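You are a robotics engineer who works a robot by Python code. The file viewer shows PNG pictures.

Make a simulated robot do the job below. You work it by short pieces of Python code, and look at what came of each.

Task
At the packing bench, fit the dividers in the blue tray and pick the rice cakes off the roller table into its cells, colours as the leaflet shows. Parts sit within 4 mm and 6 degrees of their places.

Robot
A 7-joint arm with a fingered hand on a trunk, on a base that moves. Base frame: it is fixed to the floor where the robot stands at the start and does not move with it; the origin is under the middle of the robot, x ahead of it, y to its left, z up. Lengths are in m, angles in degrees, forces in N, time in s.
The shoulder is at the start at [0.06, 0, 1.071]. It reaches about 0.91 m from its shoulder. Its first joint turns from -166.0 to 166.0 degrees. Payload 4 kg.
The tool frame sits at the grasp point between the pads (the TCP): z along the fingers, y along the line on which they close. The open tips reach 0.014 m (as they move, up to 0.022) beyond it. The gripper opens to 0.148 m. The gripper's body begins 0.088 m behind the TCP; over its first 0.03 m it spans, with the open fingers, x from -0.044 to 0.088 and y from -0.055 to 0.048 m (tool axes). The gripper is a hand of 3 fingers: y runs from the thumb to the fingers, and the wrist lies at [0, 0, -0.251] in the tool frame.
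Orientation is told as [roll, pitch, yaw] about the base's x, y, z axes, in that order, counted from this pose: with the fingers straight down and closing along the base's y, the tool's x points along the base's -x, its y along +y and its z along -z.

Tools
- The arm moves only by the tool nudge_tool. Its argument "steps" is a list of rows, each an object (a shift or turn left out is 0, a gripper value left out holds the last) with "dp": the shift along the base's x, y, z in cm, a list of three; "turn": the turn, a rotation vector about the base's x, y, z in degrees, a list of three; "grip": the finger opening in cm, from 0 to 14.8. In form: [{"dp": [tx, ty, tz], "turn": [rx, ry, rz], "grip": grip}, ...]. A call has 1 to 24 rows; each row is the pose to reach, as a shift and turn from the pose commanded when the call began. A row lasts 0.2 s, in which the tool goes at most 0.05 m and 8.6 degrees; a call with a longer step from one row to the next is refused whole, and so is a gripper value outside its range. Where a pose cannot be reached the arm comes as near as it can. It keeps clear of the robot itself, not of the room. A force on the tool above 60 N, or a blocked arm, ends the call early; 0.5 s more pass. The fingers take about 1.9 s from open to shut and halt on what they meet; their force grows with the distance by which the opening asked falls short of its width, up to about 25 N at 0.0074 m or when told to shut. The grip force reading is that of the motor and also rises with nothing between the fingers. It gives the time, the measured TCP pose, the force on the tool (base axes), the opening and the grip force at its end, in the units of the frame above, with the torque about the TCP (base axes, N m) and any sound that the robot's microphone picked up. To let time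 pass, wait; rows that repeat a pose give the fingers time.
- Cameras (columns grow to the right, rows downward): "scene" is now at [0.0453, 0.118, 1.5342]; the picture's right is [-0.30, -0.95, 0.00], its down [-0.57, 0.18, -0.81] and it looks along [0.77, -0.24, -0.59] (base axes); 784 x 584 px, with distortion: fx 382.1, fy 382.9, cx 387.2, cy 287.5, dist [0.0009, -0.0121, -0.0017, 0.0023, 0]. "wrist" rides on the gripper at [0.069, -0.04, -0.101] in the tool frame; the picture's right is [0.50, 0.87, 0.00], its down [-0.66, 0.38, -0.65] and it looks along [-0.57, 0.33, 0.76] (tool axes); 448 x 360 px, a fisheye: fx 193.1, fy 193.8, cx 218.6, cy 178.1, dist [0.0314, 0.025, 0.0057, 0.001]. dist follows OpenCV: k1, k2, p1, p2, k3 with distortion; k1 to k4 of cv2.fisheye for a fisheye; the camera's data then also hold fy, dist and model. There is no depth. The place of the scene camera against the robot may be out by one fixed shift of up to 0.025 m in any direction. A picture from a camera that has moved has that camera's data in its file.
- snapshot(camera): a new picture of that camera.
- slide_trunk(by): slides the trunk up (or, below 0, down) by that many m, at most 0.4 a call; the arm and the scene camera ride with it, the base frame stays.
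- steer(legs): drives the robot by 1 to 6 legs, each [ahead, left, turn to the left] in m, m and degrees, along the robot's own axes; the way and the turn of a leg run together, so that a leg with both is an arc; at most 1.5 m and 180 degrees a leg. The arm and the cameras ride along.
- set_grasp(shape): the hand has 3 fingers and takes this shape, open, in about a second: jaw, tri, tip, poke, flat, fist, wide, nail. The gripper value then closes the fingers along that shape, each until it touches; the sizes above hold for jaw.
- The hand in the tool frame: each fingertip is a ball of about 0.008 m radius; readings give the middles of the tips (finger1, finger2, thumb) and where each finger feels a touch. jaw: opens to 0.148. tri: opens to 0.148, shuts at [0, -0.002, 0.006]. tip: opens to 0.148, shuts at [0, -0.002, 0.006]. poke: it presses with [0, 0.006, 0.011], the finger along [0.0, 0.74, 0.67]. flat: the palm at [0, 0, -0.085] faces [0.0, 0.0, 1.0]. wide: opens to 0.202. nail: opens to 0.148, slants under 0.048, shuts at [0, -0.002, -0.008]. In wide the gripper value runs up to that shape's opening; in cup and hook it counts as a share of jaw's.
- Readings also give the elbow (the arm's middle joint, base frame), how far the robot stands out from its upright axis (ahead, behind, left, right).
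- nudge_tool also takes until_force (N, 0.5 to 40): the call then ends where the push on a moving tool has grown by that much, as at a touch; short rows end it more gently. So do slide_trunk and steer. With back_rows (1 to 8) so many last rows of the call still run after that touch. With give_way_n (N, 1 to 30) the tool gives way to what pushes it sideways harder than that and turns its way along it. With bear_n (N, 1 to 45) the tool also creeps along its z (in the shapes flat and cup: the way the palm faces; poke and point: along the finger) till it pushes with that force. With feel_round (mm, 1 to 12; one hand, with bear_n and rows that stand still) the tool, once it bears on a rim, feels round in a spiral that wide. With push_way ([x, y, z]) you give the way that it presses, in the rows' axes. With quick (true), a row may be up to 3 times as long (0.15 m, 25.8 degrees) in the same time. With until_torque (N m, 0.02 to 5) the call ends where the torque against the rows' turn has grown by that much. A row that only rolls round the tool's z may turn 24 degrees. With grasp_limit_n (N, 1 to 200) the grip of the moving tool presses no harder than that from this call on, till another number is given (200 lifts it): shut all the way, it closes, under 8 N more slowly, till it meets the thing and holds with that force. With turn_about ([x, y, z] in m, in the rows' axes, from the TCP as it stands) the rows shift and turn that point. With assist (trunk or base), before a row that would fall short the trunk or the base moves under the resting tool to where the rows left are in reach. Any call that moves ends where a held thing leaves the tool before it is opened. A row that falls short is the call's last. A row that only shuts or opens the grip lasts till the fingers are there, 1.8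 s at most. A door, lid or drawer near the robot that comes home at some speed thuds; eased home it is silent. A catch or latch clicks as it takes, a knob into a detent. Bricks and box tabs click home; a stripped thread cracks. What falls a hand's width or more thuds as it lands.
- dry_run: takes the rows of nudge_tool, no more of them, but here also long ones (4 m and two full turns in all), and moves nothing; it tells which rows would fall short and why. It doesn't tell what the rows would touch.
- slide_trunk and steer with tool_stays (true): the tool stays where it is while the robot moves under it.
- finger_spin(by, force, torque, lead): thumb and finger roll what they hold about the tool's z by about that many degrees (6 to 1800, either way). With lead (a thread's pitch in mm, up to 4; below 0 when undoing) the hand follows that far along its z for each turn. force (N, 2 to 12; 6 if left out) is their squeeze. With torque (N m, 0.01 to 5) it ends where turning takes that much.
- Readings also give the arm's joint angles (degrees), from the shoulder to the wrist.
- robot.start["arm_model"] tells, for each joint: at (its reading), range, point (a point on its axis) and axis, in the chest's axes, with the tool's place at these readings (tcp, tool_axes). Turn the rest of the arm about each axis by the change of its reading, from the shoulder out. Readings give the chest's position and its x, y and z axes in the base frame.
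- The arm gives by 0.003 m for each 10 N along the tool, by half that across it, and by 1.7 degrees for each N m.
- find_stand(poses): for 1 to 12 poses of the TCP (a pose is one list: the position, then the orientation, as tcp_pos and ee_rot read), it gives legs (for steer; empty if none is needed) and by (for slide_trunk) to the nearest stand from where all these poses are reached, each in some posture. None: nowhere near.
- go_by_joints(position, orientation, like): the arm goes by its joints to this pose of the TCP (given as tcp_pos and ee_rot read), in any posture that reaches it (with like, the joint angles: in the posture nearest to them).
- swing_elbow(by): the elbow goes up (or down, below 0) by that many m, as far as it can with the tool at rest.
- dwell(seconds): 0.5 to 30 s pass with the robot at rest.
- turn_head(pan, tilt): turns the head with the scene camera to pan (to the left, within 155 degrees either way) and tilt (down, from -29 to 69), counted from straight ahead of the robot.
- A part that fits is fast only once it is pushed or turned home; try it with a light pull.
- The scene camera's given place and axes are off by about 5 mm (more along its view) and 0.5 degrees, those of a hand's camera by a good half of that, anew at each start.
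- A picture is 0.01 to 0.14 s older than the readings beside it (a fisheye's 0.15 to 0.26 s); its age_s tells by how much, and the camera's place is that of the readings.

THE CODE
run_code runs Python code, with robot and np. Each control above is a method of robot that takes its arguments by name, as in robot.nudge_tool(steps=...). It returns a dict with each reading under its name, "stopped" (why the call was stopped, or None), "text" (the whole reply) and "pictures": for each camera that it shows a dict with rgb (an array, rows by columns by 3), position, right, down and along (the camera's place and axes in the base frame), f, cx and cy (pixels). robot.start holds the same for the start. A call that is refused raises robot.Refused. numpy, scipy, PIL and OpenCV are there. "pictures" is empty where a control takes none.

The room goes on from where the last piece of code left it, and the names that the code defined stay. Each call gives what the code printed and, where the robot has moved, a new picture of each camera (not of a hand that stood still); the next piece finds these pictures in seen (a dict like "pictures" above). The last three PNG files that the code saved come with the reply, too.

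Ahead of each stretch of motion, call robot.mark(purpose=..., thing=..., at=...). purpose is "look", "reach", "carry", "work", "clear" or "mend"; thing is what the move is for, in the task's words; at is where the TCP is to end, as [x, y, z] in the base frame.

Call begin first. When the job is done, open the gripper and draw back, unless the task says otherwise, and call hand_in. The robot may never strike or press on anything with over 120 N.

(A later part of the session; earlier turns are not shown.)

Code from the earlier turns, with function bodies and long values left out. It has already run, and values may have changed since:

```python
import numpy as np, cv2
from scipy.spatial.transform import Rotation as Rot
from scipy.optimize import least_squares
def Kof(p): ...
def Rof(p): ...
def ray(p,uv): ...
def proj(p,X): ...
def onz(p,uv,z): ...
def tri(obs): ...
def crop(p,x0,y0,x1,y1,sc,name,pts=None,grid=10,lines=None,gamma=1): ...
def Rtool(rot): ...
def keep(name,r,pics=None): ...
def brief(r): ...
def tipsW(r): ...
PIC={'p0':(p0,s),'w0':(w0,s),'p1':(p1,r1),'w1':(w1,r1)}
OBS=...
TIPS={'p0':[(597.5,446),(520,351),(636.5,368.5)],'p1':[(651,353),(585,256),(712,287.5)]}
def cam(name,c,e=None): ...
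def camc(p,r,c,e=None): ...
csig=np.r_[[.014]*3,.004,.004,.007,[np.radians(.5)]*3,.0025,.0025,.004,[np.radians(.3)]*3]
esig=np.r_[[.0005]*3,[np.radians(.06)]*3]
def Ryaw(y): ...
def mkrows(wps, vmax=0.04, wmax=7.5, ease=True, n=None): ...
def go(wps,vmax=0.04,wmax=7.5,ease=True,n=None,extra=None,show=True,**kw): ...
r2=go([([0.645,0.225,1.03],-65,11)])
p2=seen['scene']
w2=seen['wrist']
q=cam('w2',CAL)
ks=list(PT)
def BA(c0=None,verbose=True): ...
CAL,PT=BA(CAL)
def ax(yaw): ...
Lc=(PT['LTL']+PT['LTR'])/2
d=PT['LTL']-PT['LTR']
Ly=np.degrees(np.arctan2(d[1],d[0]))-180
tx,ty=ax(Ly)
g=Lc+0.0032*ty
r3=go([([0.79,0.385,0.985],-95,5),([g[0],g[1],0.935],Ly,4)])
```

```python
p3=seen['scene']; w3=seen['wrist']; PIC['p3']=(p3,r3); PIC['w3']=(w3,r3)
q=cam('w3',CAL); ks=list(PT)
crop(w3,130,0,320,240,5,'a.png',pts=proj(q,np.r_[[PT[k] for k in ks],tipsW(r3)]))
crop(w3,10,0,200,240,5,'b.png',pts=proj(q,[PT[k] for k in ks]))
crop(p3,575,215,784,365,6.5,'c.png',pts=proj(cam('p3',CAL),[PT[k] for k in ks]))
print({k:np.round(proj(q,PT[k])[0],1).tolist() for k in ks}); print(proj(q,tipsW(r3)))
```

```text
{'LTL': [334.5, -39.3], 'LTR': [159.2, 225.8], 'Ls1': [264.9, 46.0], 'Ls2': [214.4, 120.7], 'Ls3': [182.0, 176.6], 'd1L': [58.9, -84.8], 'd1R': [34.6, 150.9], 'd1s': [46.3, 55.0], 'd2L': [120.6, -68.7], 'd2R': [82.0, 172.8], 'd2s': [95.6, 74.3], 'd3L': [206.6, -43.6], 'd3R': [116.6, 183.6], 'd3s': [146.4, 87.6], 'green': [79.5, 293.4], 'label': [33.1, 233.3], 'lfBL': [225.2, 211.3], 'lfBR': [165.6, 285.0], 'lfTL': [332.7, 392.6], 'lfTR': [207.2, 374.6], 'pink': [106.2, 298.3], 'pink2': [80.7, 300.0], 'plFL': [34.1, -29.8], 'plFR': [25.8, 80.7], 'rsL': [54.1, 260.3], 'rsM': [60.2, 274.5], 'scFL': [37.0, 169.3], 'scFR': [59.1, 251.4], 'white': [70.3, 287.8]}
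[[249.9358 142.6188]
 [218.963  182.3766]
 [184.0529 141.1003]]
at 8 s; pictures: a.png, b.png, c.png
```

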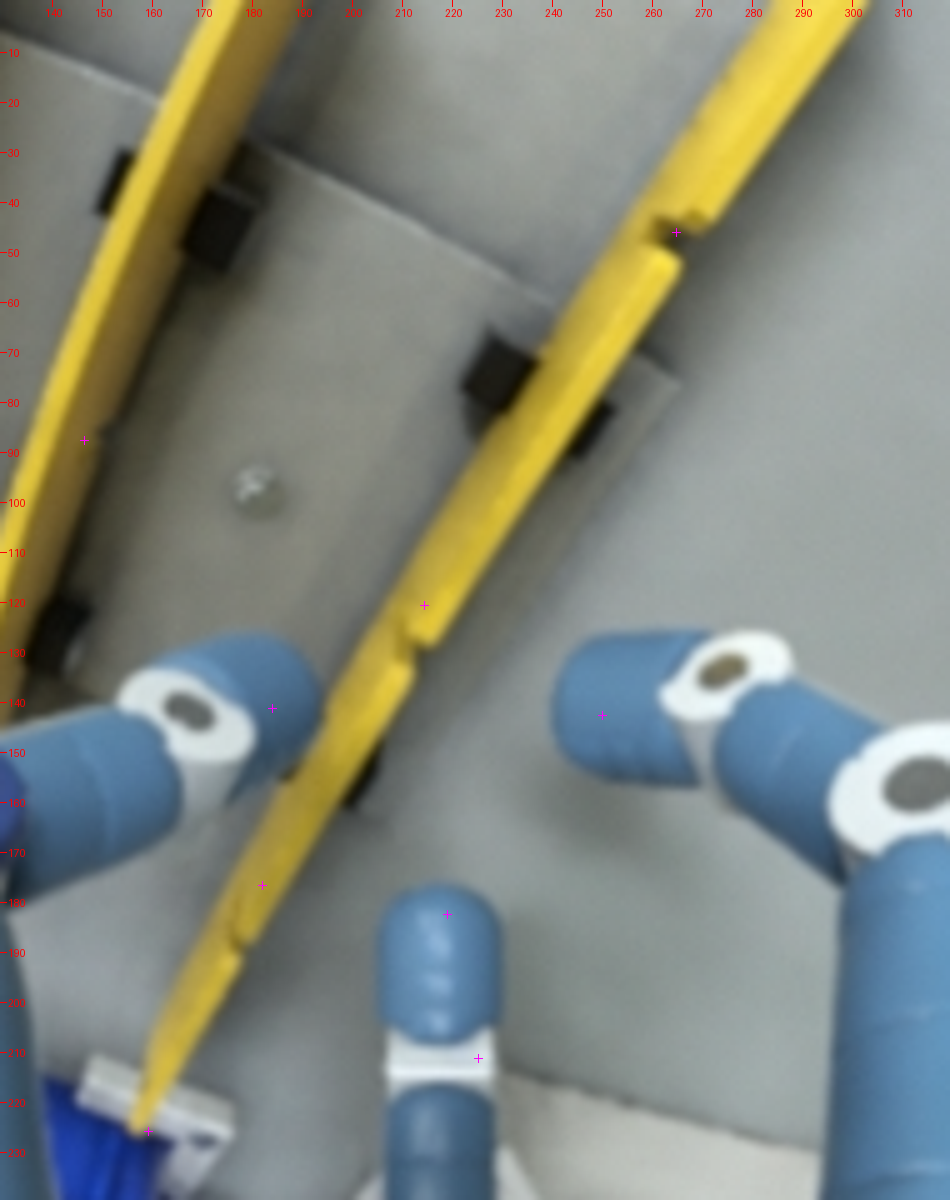

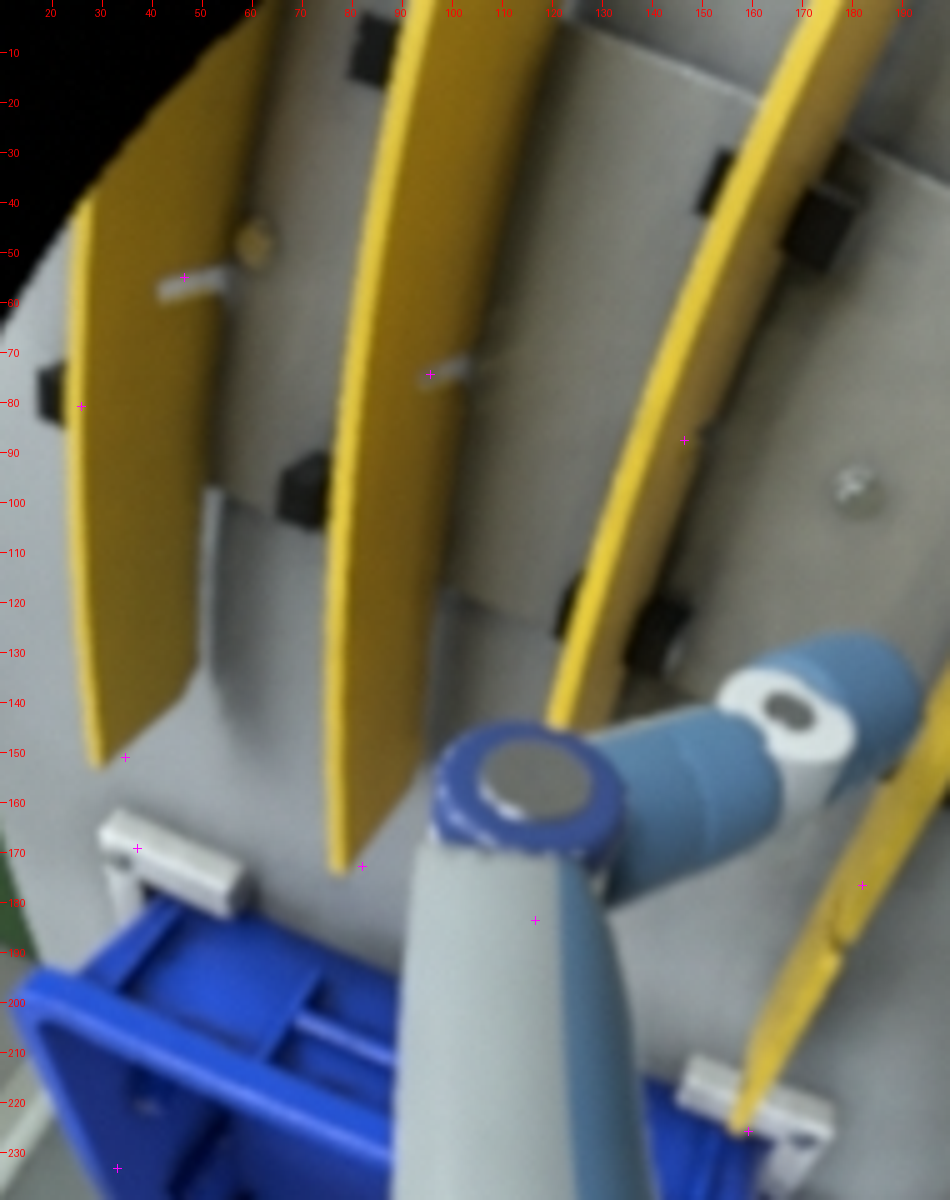

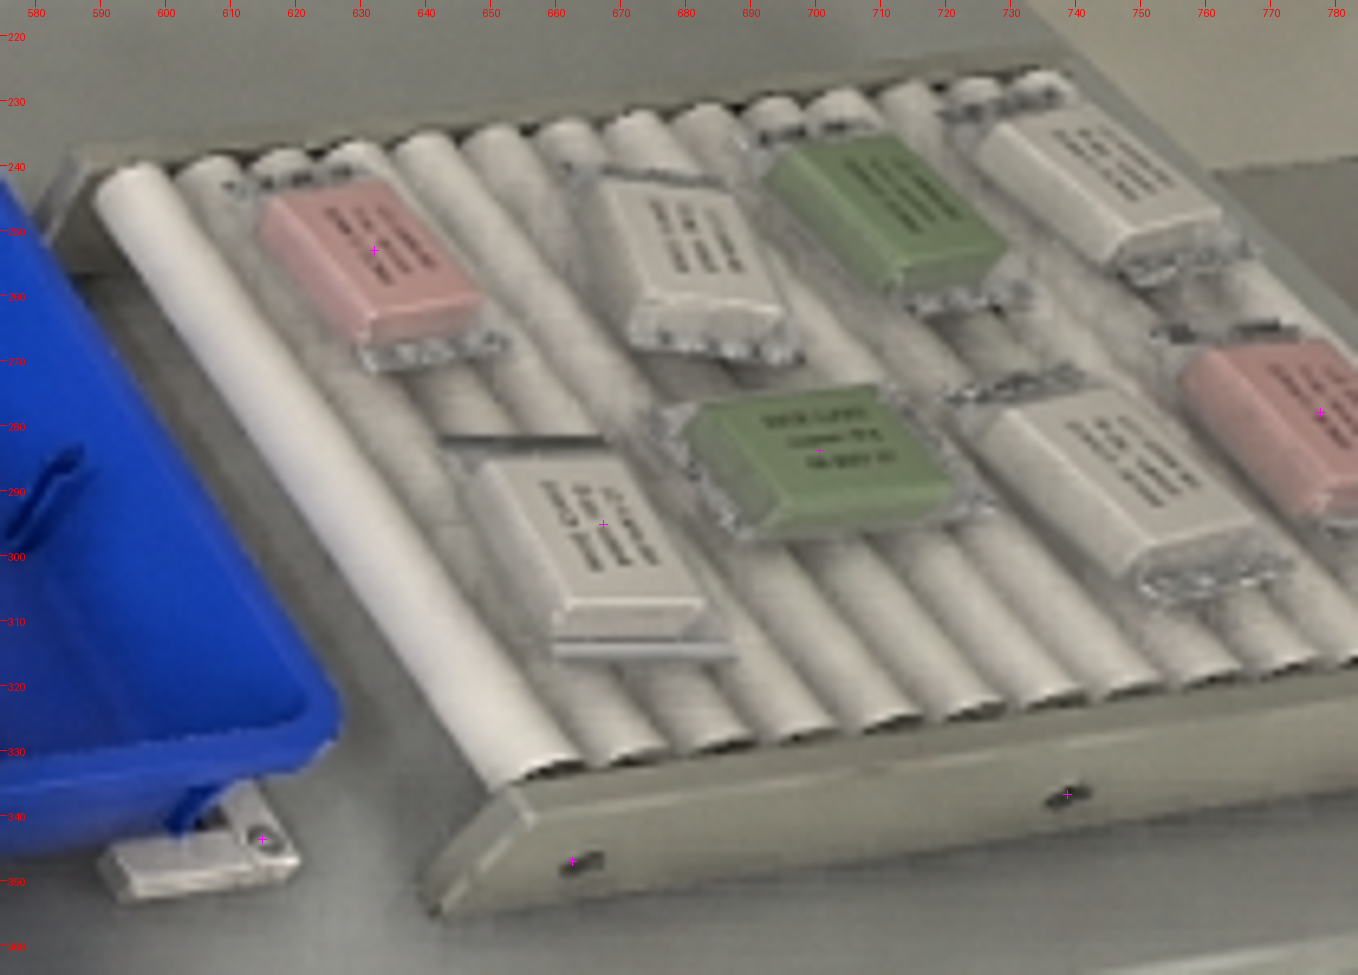

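```python
sn=robot.snapshot(camera='wrist'); print(sn.keys()); print(sn['text'])
wn=sn['pictures']['wrist']
print({a:b for a,b in wn.items() if a!='rgb'}); print({a:b for a,b in w3.items() if a!='rgb'})
a=cv2.cvtColor(w3['rgb'],cv2.COLOR_RGB2GRAY).astype(np.float32); b=cv2.cvtColor(wn['rgb'],cv2.COLOR_RGB2GRAY).astype(np.float32)
print(cv2.phaseCorrelate(a[:128,40:296],b[:128,40:296]), np.abs(a-b).mean())
# tool-frame place of the camera as given
for n in ('w0','w1','w2','w3'):
    p,r=PIC[n]; R=Rtool(r['ee_rot']); print(n,R.T@(p['position']-r['tcp_pos']),np.round(Rof(p)@R,4).tolist())
```

```text
dict_keys(['stopped', 'text', 'taken', 'pictures'])
taken
{'position': array([0.813 , 0.4951, 1.0366]), 'right': array([ 0.9429,  0.3333, -0.003 ]), 'down': array([ 0.2544, -0.7138,  0.6525]), 'along': array([ 0.2154, -0.616 , -0.7577]), 'f': 193.1, 'cx': 218.6, 'cy': 178.1, 'fy': 193.8, 'dist': array([0.0314, 0.025 , 0.0057, 0.001 ]), 'model': 'fisheye', 'age_s': 0.224}
{'position': array([0.813 , 0.4951, 1.0366]), 'right': array([ 0.9429,  0.3333, -0.003 ]), 'down': array([ 0.2544, -0.7138,  0.6525]), 'along': array([ 0.2154, -0.616 , -0.7577]), 'f': 193.1, 'cx': 218.6, 'cy': 178.1, 'fy': 193.8, 'dist': array([0.0314, 0.025 , 0.0057, 0.001 ]), 'model': 'fisheye', 'age_s': 0.224}
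((0.009018314379659387, -0.026961812459930456), 0.9828866580501199) 1.7992374
w0 [ 0.0673 -0.0398 -0.101 ] [[0.4999, 0.8661, 0.0032], [-0.6541, 0.3799, -0.6541], [-0.5677, 0.3249, 0.7564]]
w1 [ 0.0676 -0.039  -0.1002] [[0.4988, 0.8667, 0.0008], [-0.6566, 0.3785, -0.6524], [-0.5658, 0.3249, 0.7579]]
w2 [ 0.069  -0.0392 -0.0995] [[0.5013, 0.8652, -0.0015], [-0.6557, 0.3788, -0.6532], [-0.5646, 0.3284, 0.7572]]
w3 [ 0.069  -0.0383 -0.1016] [[0.501, 0.8654, -0.0], [-0.6548, 0.3791, -0.6539], [-0.5659, 0.3276, 0.7566]]
at 8 s; pictures: none, as the robot has not moved
```

```python
from scipy.ndimage import map_coordinates
def sig_y(rgb):
    f=rgb.astype(np.float32); return (f[...,0]+f[...,1])/2-f[...,2]
def sig_b(rgb):
    f=rgb.astype(np.float32); return f[...,2]-(f[...,0]+f[...,1])/2
def box_sil(c,R,h,campos,step=0.008,margin=0.006):
    # silhouette edge samples of a box: local coords as fractions of half sizes, and edge axis
    cl=R.T@(campos-c); out=[]
    for a in range(3):
        b,d=[i for i in range(3) if i!=a]
        for sb in(-1,1):
            for sd in(-1,1):
                vb=sb*cl[b]>h[b]; vd=sd*cl[d]>h[d]
                if vb!=vd and h[a]>margin:
                    n=max(2,int(2*(h[a]-margin)/step)+1)
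                    for t in np.linspace(-1+margin/h[a],1-margin/h[a],n):
                        v=np.zeros(3); v[a]=t; v[b]=sb; v[d]=sd; out.append((v,a))
    return out
def find_edge(S,uv,nrm,rng,minc,lo_max=None,hi_min=None):
    # signal high inside, nrm points outward; returns the offset of the half level
    ts=np.arange(-rng-2,rng+2.01,0.25); pts=uv[None]+ts[:,None]*nrm[None]
    if pts[:,0].min()<1 or pts[:,1].min()<1 or pts[:,0].max()>S.shape[1]-2 or pts[:,1].max()>S.shape[0]-2: return None
    tg=np.array([-nrm[1],nrm[0]])
    v=np.mean([map_coordinates(S,[pts[:,1]+k*tg[1],pts[:,0]+k*tg[0]],order=1) for k in(-.7,0,.7)],0)
    g=v[:-8]-v[8:]; tc=ts[4:-4]; ok=np.abs(tc)<=rng; i=np.argmax(np.where(ok,g,-1e9))
    if g[i]<minc*.5: return None
    j=i+4; a=max(j-8,0); b=min(j+8,len(v)-1); hi=v[a:j+1].max(); lo=v[j:b+1].min()
    if hi-lo<minc or (lo_max is not None and lo>lo_max) or (hi_min is not None and hi<hi_min): return None
    m=(hi+lo)/2
    for k in sorted(range(a,b),key=lambda k:abs(k-j)):
        if v[k]>=m>v[k+1]: return ts[k]+0.25*(v[k]-m)/(v[k]-v[k+1])
    return None
# model: x,y,yaw(dir of length),lean per divider; shared sizes
M={}
for n,a,b in(('L','LTL','LTR'),('d1','d1L','d1R'),('d2','d2L','d2R'),('d3','d3L','d3R')):
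    c=(PT[a]+PT[b])/2; d=PT[a]-PT[b]; M[n+'x']=c[0]-.003; M[n+'y']=c[1]; M[n+'a']=np.arctan2(d[1],d[0]); M[n+'l']=0.
M.update(LL=.314,CL=.22,H=.044,T=.0035,z0=.85)
def divpose(M,n):
    R=Rot.from_euler('z',M[n+'a']).as_matrix()@Rot.from_euler('x',M[n+'l']).as_matrix()
    h=np.array([M['LL' if n=='L' else 'CL'],M['T'],M['H']])/2
    return np.array([M[n+'x'],M[n+'y'],M['z0']+M['H']/2]),R,h
# tray: frame u along its length (to the left), v away from the robot
M.update(tx=.660,ty=.075,ta=np.radians(79.8),tU=.172,tV=.125,tz=.917,tzl=.905)
def trayR(M): return Rot.from_euler('z',M['ta']).as_matrix()@np.diag([1,-1,1.])
def trayW(M,uvz):
    uvz=np.array(uvz,float).reshape(-1,3); return uvz@trayR(M).T+np.array([M['tx'],M['ty'],0])
def rimlines(M,z=None):
    z=M['tz'] if z is None else z; t=np.linspace(-1,1,20); U,V=M['tU'],M['tV']
    return [trayW(M,np.c_[t*U,0*t+sg*V,0*t+z]) for sg in(-1,1)]+[trayW(M,np.c_[0*t+sg*U,t*V,0*t+z]) for sg in(-1,1)]
for n,f in(('p0',(230,295,430,440,6,'a.png')),('p1',(405,225,645,385,5.5,'b.png')),('w2',(40,20,300,250,5,'c.png'))):
    q=cam(n,CAL); crop(q,*f,lines=[proj(q,l) for l in rimlines(M)])
```

```text
at 8 s; pictures: a.png, b.png, c.png
```

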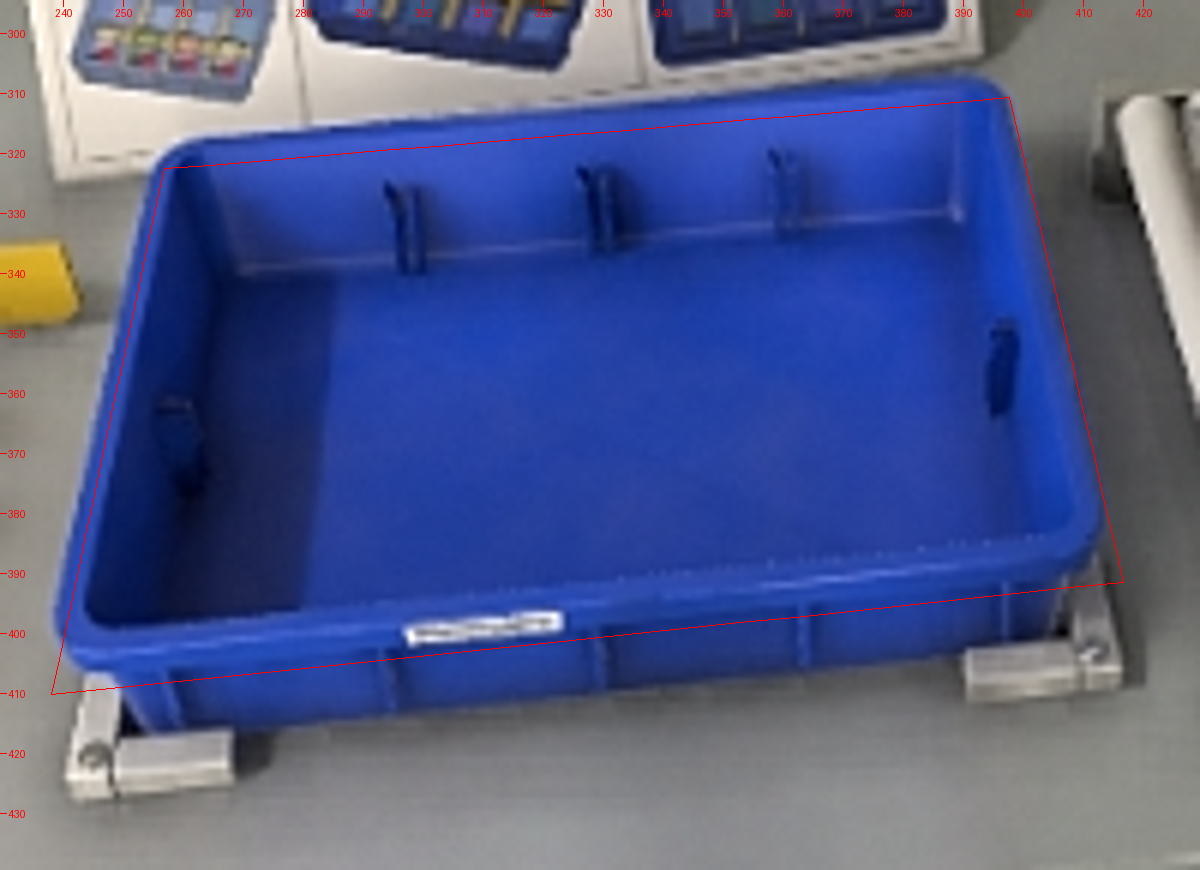

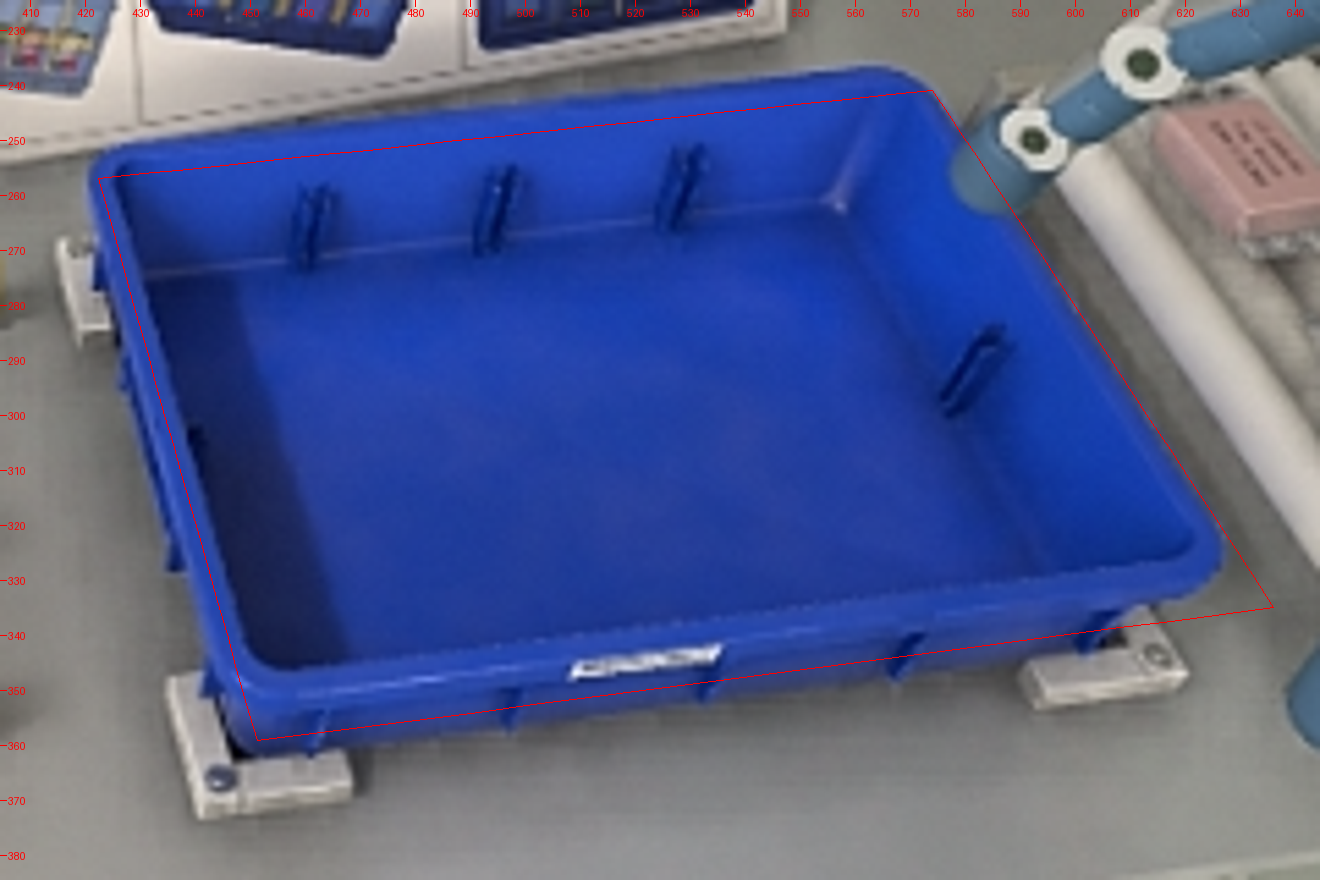

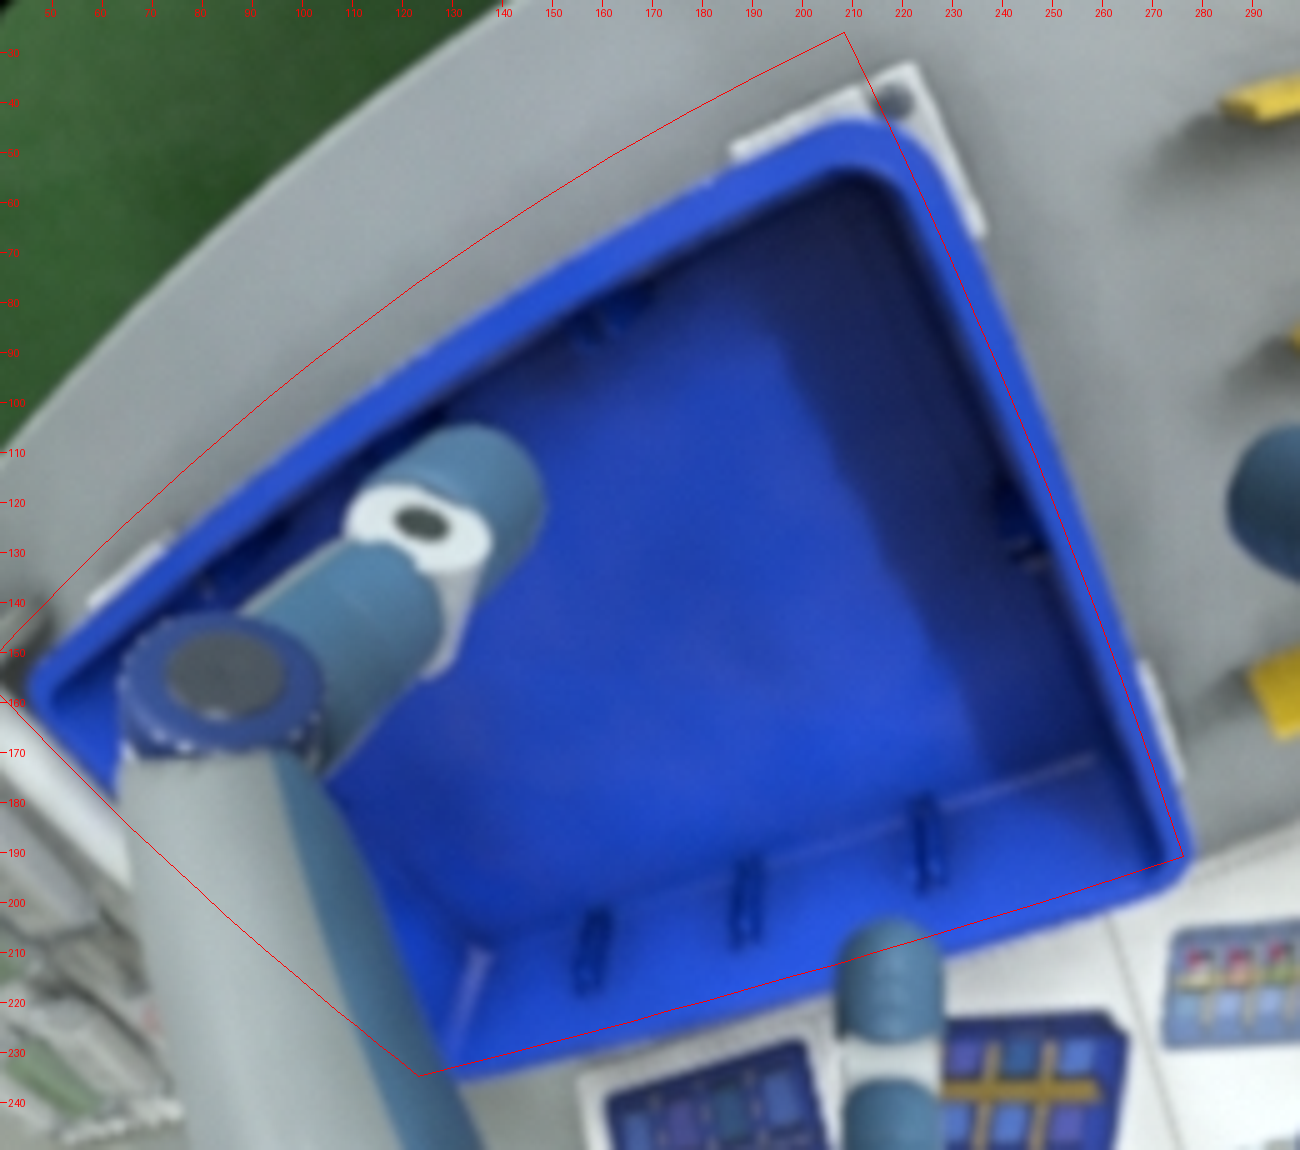

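```python
M.update(tx=.677,ty=.076,tU=.170,tV=.123,tz=.915,tzl=.903)
OBS['w3']={'scFL':(34,172)}
OBS['p3']={'scFL':OBS['p1']['scFL'],'scFR':(615,343.3),'rsM':(739,337),'rsL':(664,347.5),'lfTL':(370.5,120.3),'lfTR':(552.5,99.5),'lfBR':(547.5,230.5)}
EV={'p0':['L','d1','d2','d3','tray'],'p1':['L','d1','d2','d3','tray'],'w0':['tray'],'w1':['L','d1','d2','d3','tray'],'w2':['L','d1','d2','d3','tray'],'w3':['L','d1','d2','d3']}
SG={}
def sigs(n):
    if n not in SG: SG[n]=(sig_y(PIC[n][0]['rgb']),sig_b(PIC[n][0]['rgb']))
    return SG[n]
def objpose(M,o):
    if o=='tray': return np.array([M['tx'],M['ty'],(M['tz']+M['tzl'])/2]),Rot.from_euler('z',M['ta']).as_matrix(),np.array([M['tU'],M['tV'],(M['tz']-M['tzl'])/2])
    if o in POSEF: return POSEF[o](M)
    return divpose(M,o)
POSEF={}
def measure(n,o,q,M,rng):
    c,R,h=objpose(M,o); sil=box_sil(c,R,h,q['position'],margin=0.025 if o=='tray' else 0.007,step=0.01 if o=='tray' else .006)
    cl=R.T@(q['position']-c); out=[]
    for v,a in sil:
        if o=='tray':
            b=1-a
            if v[b]*cl[b]-h[b]>0.08*cl[2]: continue
        X=c+R@(v*h); uv,uv2=proj(q,[X,X+R[:,a]*.002]); t=uv2-uv
        if np.linalg.norm(t)<.15: continue
        t/=np.linalg.norm(t); nr=np.array([-t[1],t[0]])
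        vi=v.copy(); vi[[i for i in range(3) if i!=a]]=0
        if (proj(q,c+R@(vi*h))[0]-uv)@nr>0: nr=-nr
        if q['model']=='fisheye' and np.hypot(uv[0]-q['cx'],uv[1]-q['cy'])>222: continue
        if o=='tray': e=find_edge(sigs(n)[1],uv,nr,rng,60,lo_max=25,hi_min=95)
        else:
            e=find_edge(sigs(n)[0],uv,nr,rng,45,lo_max=35,hi_min=60)
            if e is not None:
                k=uv+nr*(e+2.5); px=q['rgb'][int(round(np.clip(k[1],0,q['rgb'].shape[0]-1))),int(round(np.clip(k[0],0,q['rgb'].shape[1]-1)))].astype(float)
                if px.mean()<55 or px[2]-px[0]>25: e=None
        if e is not None: out.append((v,uv+e*nr,nr))
    return out
MS={'l':np.radians(1.0)}
def edgeBA(c0,M0,rngs=(5,3,2,1.5),free=None,verbose=True):
    global EE
    M=dict(M0); keys=free or list(M); c=c0.copy(); pn=list(dict.fromkeys(list(EV)+list(OBS)))
    names=sorted({k for o in OBS.values() for k in o if sum(k in oo for oo in OBS.values())>1 and not(k[0] in 'Ld')})
    X=np.array([tri([(cam(n,c),OBS[n][k]) for n in OBS if k in OBS[n]])[0] for k in names]); E=np.zeros((len(pn),6)); bias=np.zeros(4)
    for rng in rngs:
        meas={}
        for n in EV:
            for o in EV[n]:
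                m=measure(n,o,cam(n,c,E[pn.index(n)]),M,rng)
                if m: meas[n,o]=[np.array(x) for x in zip(*m)]
        def unpack(v):
            i=15; E=v[i:i+6*len(pn)].reshape(-1,6); i+=6*len(pn); X=v[i:i+3*len(names)].reshape(-1,3); i+=3*len(names)
            MM=dict(M); MM.update(zip(keys,v[i:i+len(keys)])); return v[:15],E,X,MM,v[-4:]
        def res(v,det=False):
            c,E,X,MM,bias=unpack(v); out=[c/csig,(E/esig).ravel(),bias/.3,[MM[k]/np.radians(1) for k in keys if k in('Ll','d1l','d2l','d3l')],[(MM['tz']-MM['tzl']-.012)/.002]]; D={}
            out+= [f(MM) for f in PRIORS]
            for i,n in enumerate(pn):
                q=cam(n,c,E[i])
                ks=[k for k in OBS.get(n,{}) if k in names]
                if ks:
                    d=proj(q,X[[names.index(k) for k in ks]])-np.array([OBS[n][k] for k in ks]); out.append(d.ravel()/.6); D[n]=dict(zip(ks,np.round(d,1).tolist()))
                if n in TIPS and n[0]=='p':
                    ii=[j for j in range(3) if TIPS[n][j] is not None]
                    d=proj(q,tipsW(PIC[n][1])[ii])-np.array([TIPS[n][j] for j in ii]); out.append(d.ravel()/3); D[n,'tips']=np.round(d,1).tolist()
                for o in EV.get(n,[]):
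                    if (n,o) not in meas: continue
                    V,UV,NR=meas[n,o]; cc,R,h=objpose(MM,o)
                    d=((proj(q,cc+(V*h)@R.T)-UV)*NR).sum(1)+bias[(n[0]=='w')*2+(o=='tray')]; out.append(d/.6); D[n,o]=(len(d),round(float(np.median(d)),2),round(float(np.median(np.abs(d))),2))
            return D if det else np.concatenate(out)
        sol=least_squares(res,np.r_[c,E.ravel(),X.ravel(),[M[k] for k in keys],bias],loss='cauchy',f_scale=1.5,x_scale='jac',max_nfev=25)
        c,E,X,M,bias=unpack(sol.x)
    EE=dict(zip(pn,E))
    if verbose:
        cov=np.linalg.pinv(sol.jac.T@sol.jac); sd=np.sqrt(np.diag(cov))
        print('scene shift',c[:3],c[3:6],np.degrees(c[6:9]),'wrist',c[9:12],np.degrees(c[12:15]),'sd',sd[9:12],'bias',bias)
        for n,d in res(sol.x,True).items(): print(n,d if not isinstance(d,dict) else {k:x for k,x in d.items() if np.abs(x).max()>.7})
        print('E mm',np.round(E[:,:3]*1000,1).tolist())
        o=len(sol.x)-4-len(keys)
        print({k:(round(float(np.degrees(M[k])),2) if k[-1] in'alp' and k!='tzl' else round(float(M[k]),4),round(float(sd[o+i])*1000,1)) for i,k in enumerate(keys)})
    return c,M,dict(zip(names,X)),meas
PRIORS=[]
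import time; t0=time.time()
CAL2,M2,PT2,meas=edgeBA(CAL,M); print(time.time()-t0); print(PT2)
def boxlines(c,R,h):
    L=[]; t=np.linspace(-1,1,12)
    for a in range(3):
        b,d=[i for i in range(3) if i!=a]
        for sb in(-1,1):
            for sd in(-1,1):
                v=np.zeros((12,3)); v[:,a]=t; v[:,b]=sb; v[:,d]=sd; L.append(c+(v*h)@R.T)
    return L
def show(n,c,M,f,objs=None,extra=[],pts=None,gamma=1):
    q=cam(n,c,EE.get(n)); L=[proj(q,l) for o in (EV[n] if objs is None else objs) for l in boxlines(*objpose(M,o))]+[proj(q,l) for l in extra]
    crop(q,*f,lines=L,pts=None if pts is None else proj(q,pts),gamma=gamma)
show('w3',CAL2,M2,(10,0,320,240,4.5,'a.png'),pts=tipsW(r3)); show('w2',CAL2,M2,(30,0,448,250,3.5,'b.png')); show('p1',CAL2,M2,(245,225,645,400,3.7,'c.png'))
```

```text
scene shift [0.0082 0.0085 0.0078] [-0.003   0.0011  0.0136] [ 0.5751 -0.0077 -0.0685] wrist [-0.0036  0.0014 -0.0008] [ 0.1529 -0.4682 -0.0725] sd [0.0015 0.0016 0.002 ] bias [ 0.1659  0.0366 -0.08   -0.0695]
p0 {'green': [-0.0, 1.0]}
('p0', 'tips') [[0.7, -0.2], [2.1, 1.3], [-0.1, 1.8]]
('p0', 'L') (102, 0.0, 0.07)
('p0', 'd1') (62, -0.01, 0.13)
('p0', 'd2') (52, -0.03, 0.09)
('p0', 'd3') (61, -0.01, 0.11)
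('p0', 'tray') (72, -0.03, 0.07)
p1 {'pink': [-0.1, 1.4]}
('p1', 'tips') [[1.5, -0.6], [3.2, -0.4], [-0.1, 0.3]]
('p1', 'L') (102, -0.01, 0.07)
('p1', 'd1') (72, 0.03, 0.07)
('p1', 'd2') (66, -0.04, 0.09)
('p1', 'd3') (67, -0.05, 0.08)
('p1', 'tray') (47, 0.03, 0.07)
w0 {'pink': [-0.4, 0.8], 'lfBR': [0.4, -1.4]}
('w0', 'tray') (9, -0.08, 0.09)
w1 {'scFL': [1.0, 0.6]}
('w1', 'L') (102, 0.1, 0.13)
('w1', 'd1') (52, -0.1, 0.13)
('w1', 'd2') (59, -0.08, 0.13)
('w1', 'd3') (69, -0.03, 0.13)
('w1', 'tray') (51, 0.07, 0.12)
w2 {}
('w2', 'L') (73, -0.06, 0.09)
('w2', 'd1') (44, 0.02, 0.07)
('w2', 'd2') (52, 0.03, 0.07)
('w2', 'd3') (53, 0.02, 0.08)
('w2', 'tray') (79, -0.03, 0.09)
w3 {}
('w3', 'L') (83, -0.05, 0.09)
('w3', 'd1') (15, 0.08, 0.09)
('w3', 'd2') (25, 0.02, 0.07)
('w3', 'd3') (20, -0.07, 0.13)
p2 {}
('p2', 'tips') [[3.1, -1.5], [-0.4, -1.6]]
p3 {}
E mm [[0.2, -0.0, 0.0], [-0.1, 0.1, -0.0], [-0.0, 0.2, 0.0], [-0.1, -0.1, 0.2], [-2.6, -0.4, 4.0], [0.2, 0.0, -0.4], [-0.1, -0.0, 0.0], [-0.0, -0.0, 0.0]]
{'Lx': (0.8301, 1.3), 'Ly': (0.421, 1.3), 'La': (79.92, 3.0), 'Ll': (-0.11, 6.8), 'd1x': (0.6495, 1.3), 'd1y': (0.4445, 1.4), 'd1a': (77.9, 3.2), 'd1l': (0.03, 7.7), 'd2x': (0.7102, 1.3), 'd2y': (0.4355, 1.3), 'd2a': (83.05, 3.2), 'd2l': (-0.25, 7.8), 'd3x': (0.762, 1.3), 'd3y': (0.4334, 1.3), 'd3a': (79.95, 3.2), 'd3l': (-0.4, 7.1), 'LL': (0.3117, 1.1), 'CL': (0.2174, 0.8), 'H': (0.0372, 0.7), 'T': (0.0044, 0.3), 'z0': (0.8547, 2.2), 'tx': (0.6732, 0.8), 'ty': (0.0752, 0.9), 'ta': (79.89, 3.0), 'tU': (0.1738, 0.6), 'tV': (0.1266, 0.6), 'tz': (0.914, 2.3), 'tzl': (0.902, 3.0)}
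72.1751036643982
{'green': array([ 0.5625, -0.2774,  0.916 ]), 'label': array([0.5558, 0.1305, 0.9078]), 'lfBL': array([0.8941, 0.2778, 0.8499]), 'lfBR': array([ 0.8553, -0.1401,  0.8485]), 'lfTL': array([1.0433, 0.2627, 1.1091]), 'lfTR': array([ 1.0061, -0.1543,  1.1078]), 'pink': array([ 0.6742, -0.2036,  0.9204]), 'pink2': array([ 0.5236, -0.4431,  0.9162]), 'plFL': array([0.6119, 0.5211, 0.8514]), 'plFR': array([0.5913, 0.4041, 0.8506]), 'rsL': array([ 0.4824, -0.1448,  0.8696]), 'rsM': array([ 0.4536, -0.3016,  0.8707]), 'scFL': array([0.582 , 0.2635, 0.8592]), 'scFR': array([ 0.5228, -0.0709,  0.8592]), 'white': array([ 0.5578, -0.1839,  0.9234])}
at 8 s; pictures: a.png, b.png, c.png
```

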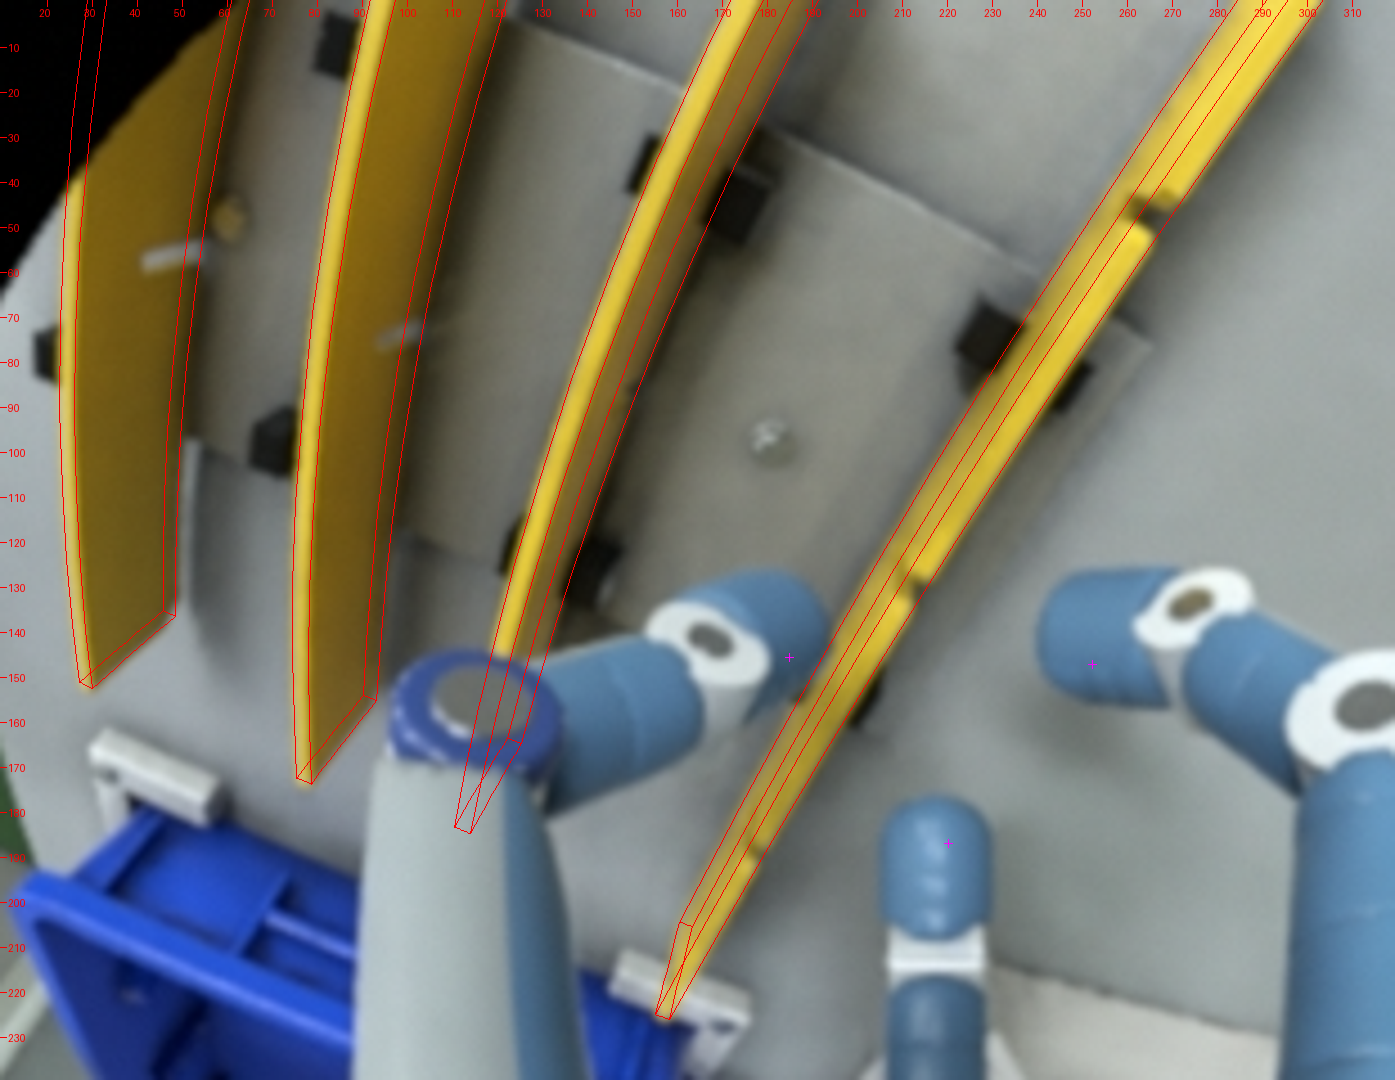

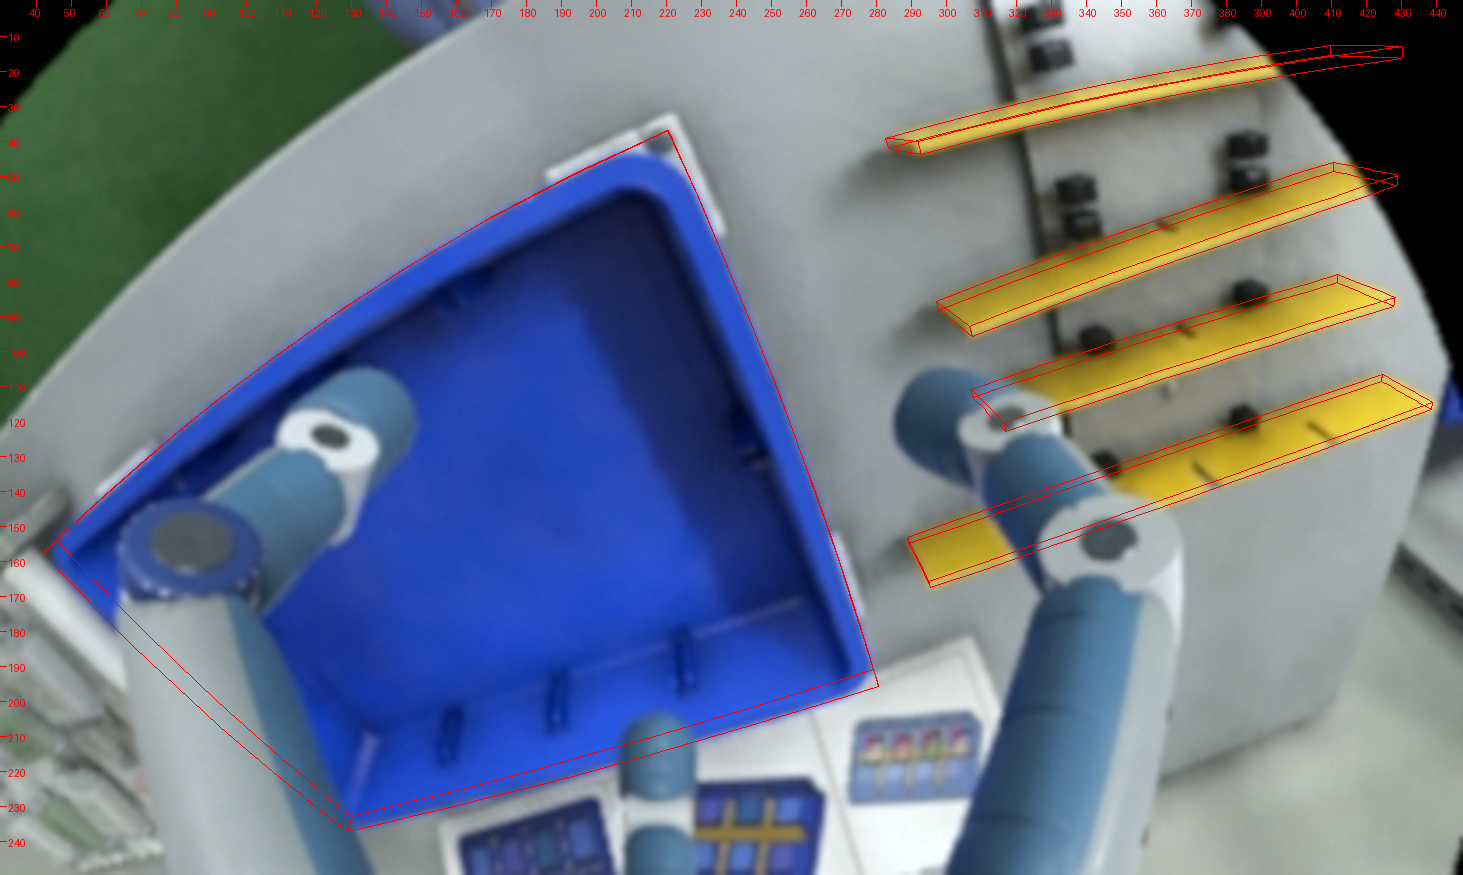

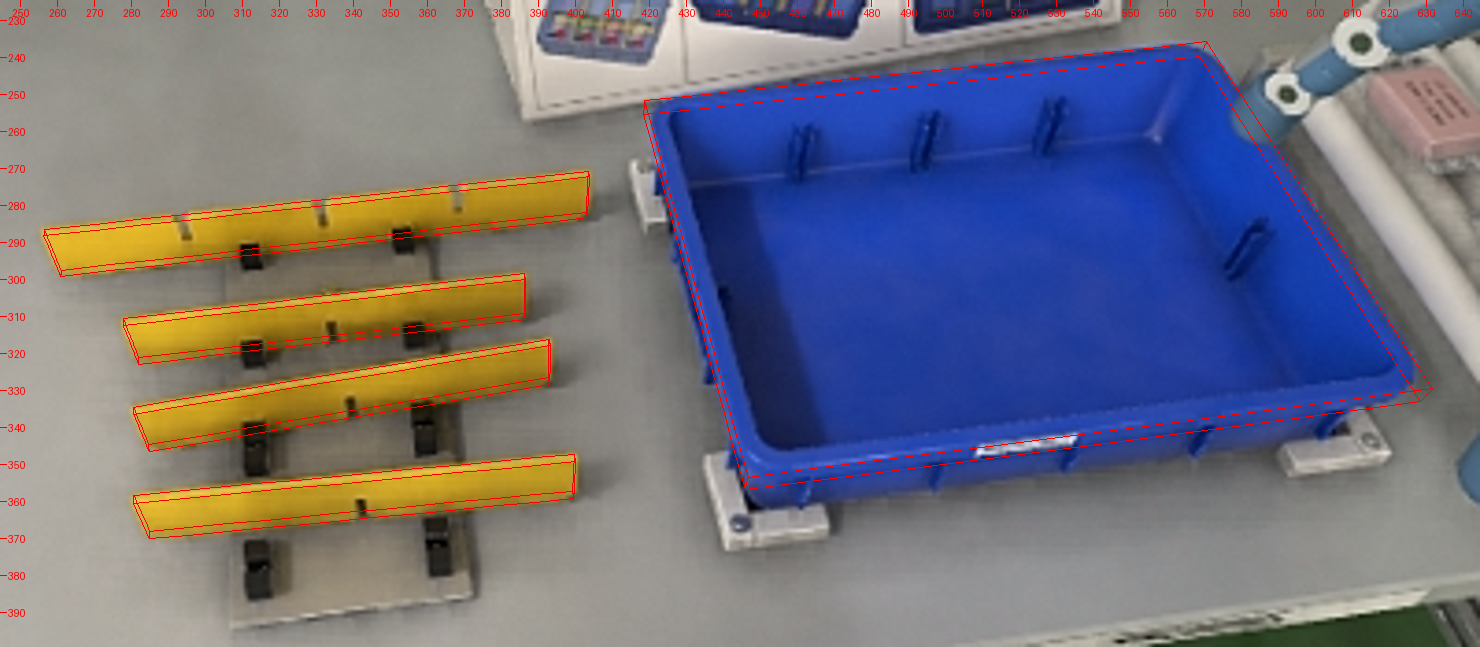

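```python
print({k:(np.round(v[:3]*1000,1),np.round(np.degrees(v[3:]),2)) for k,v in EE.items()})
r=robot.dwell(seconds=0.5); print(r['time_s'],r['tcp_pos'],r['ee_rot'],r['force'],r['torque'])
wn=robot.snapshot(camera='wrist')['pictures']['wrist']; print(wn['position'],wn['age_s'])
b=cv2.cvtColor(wn['rgb'],cv2.COLOR_RGB2GRAY).astype(np.float32); a=cv2.cvtColor(w3['rgb'],cv2.COLOR_RGB2GRAY).astype(np.float32)
print(cv2.phaseCorrelate(a[:128,40:296],b[:128,40:296]), np.abs(a-b).mean())
```

```text
{'p0': (array([ 0.2, -0. ,  0. ]), array([ 0.  ,  0.  , -0.02])), 'p1': (array([-0.1,  0.1, -0. ]), array([0.  , 0.  , 0.01])), 'w0': (array([-0. ,  0.2,  0. ]), array([-0.01, -0.03,  0.01])), 'w1': (array([-0.1, -0.1,  0.2]), array([0.02, 0.02, 0.  ])), 'w2': (array([-2.6, -0.4,  4. ]), array([-0.01, -0.04,  0.37])), 'w3': (array([ 0.2,  0. , -0.4]), array([ 0.  ,  0.04, -0.04])), 'p2': (array([-0.1, -0. ,  0. ]), array([ 0.01, -0.  ,  0.  ])), 'p3': (array([-0., -0.,  0.]), array([-0.01, -0.  ,  0.  ]))}
8.9 [0.8377, 0.4201, 0.9349] [-0.1, 0.0, -100.6] [-0.5, 0.2, 0.3] [0.01, -0.03, -0.01]
[0.8129 0.4948 1.0366] 0.199
((0.5367341881026704, -0.23433486010209492), 1.0287419981323183) 16.549627
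at 9 s; pictures: scene, wrist
```

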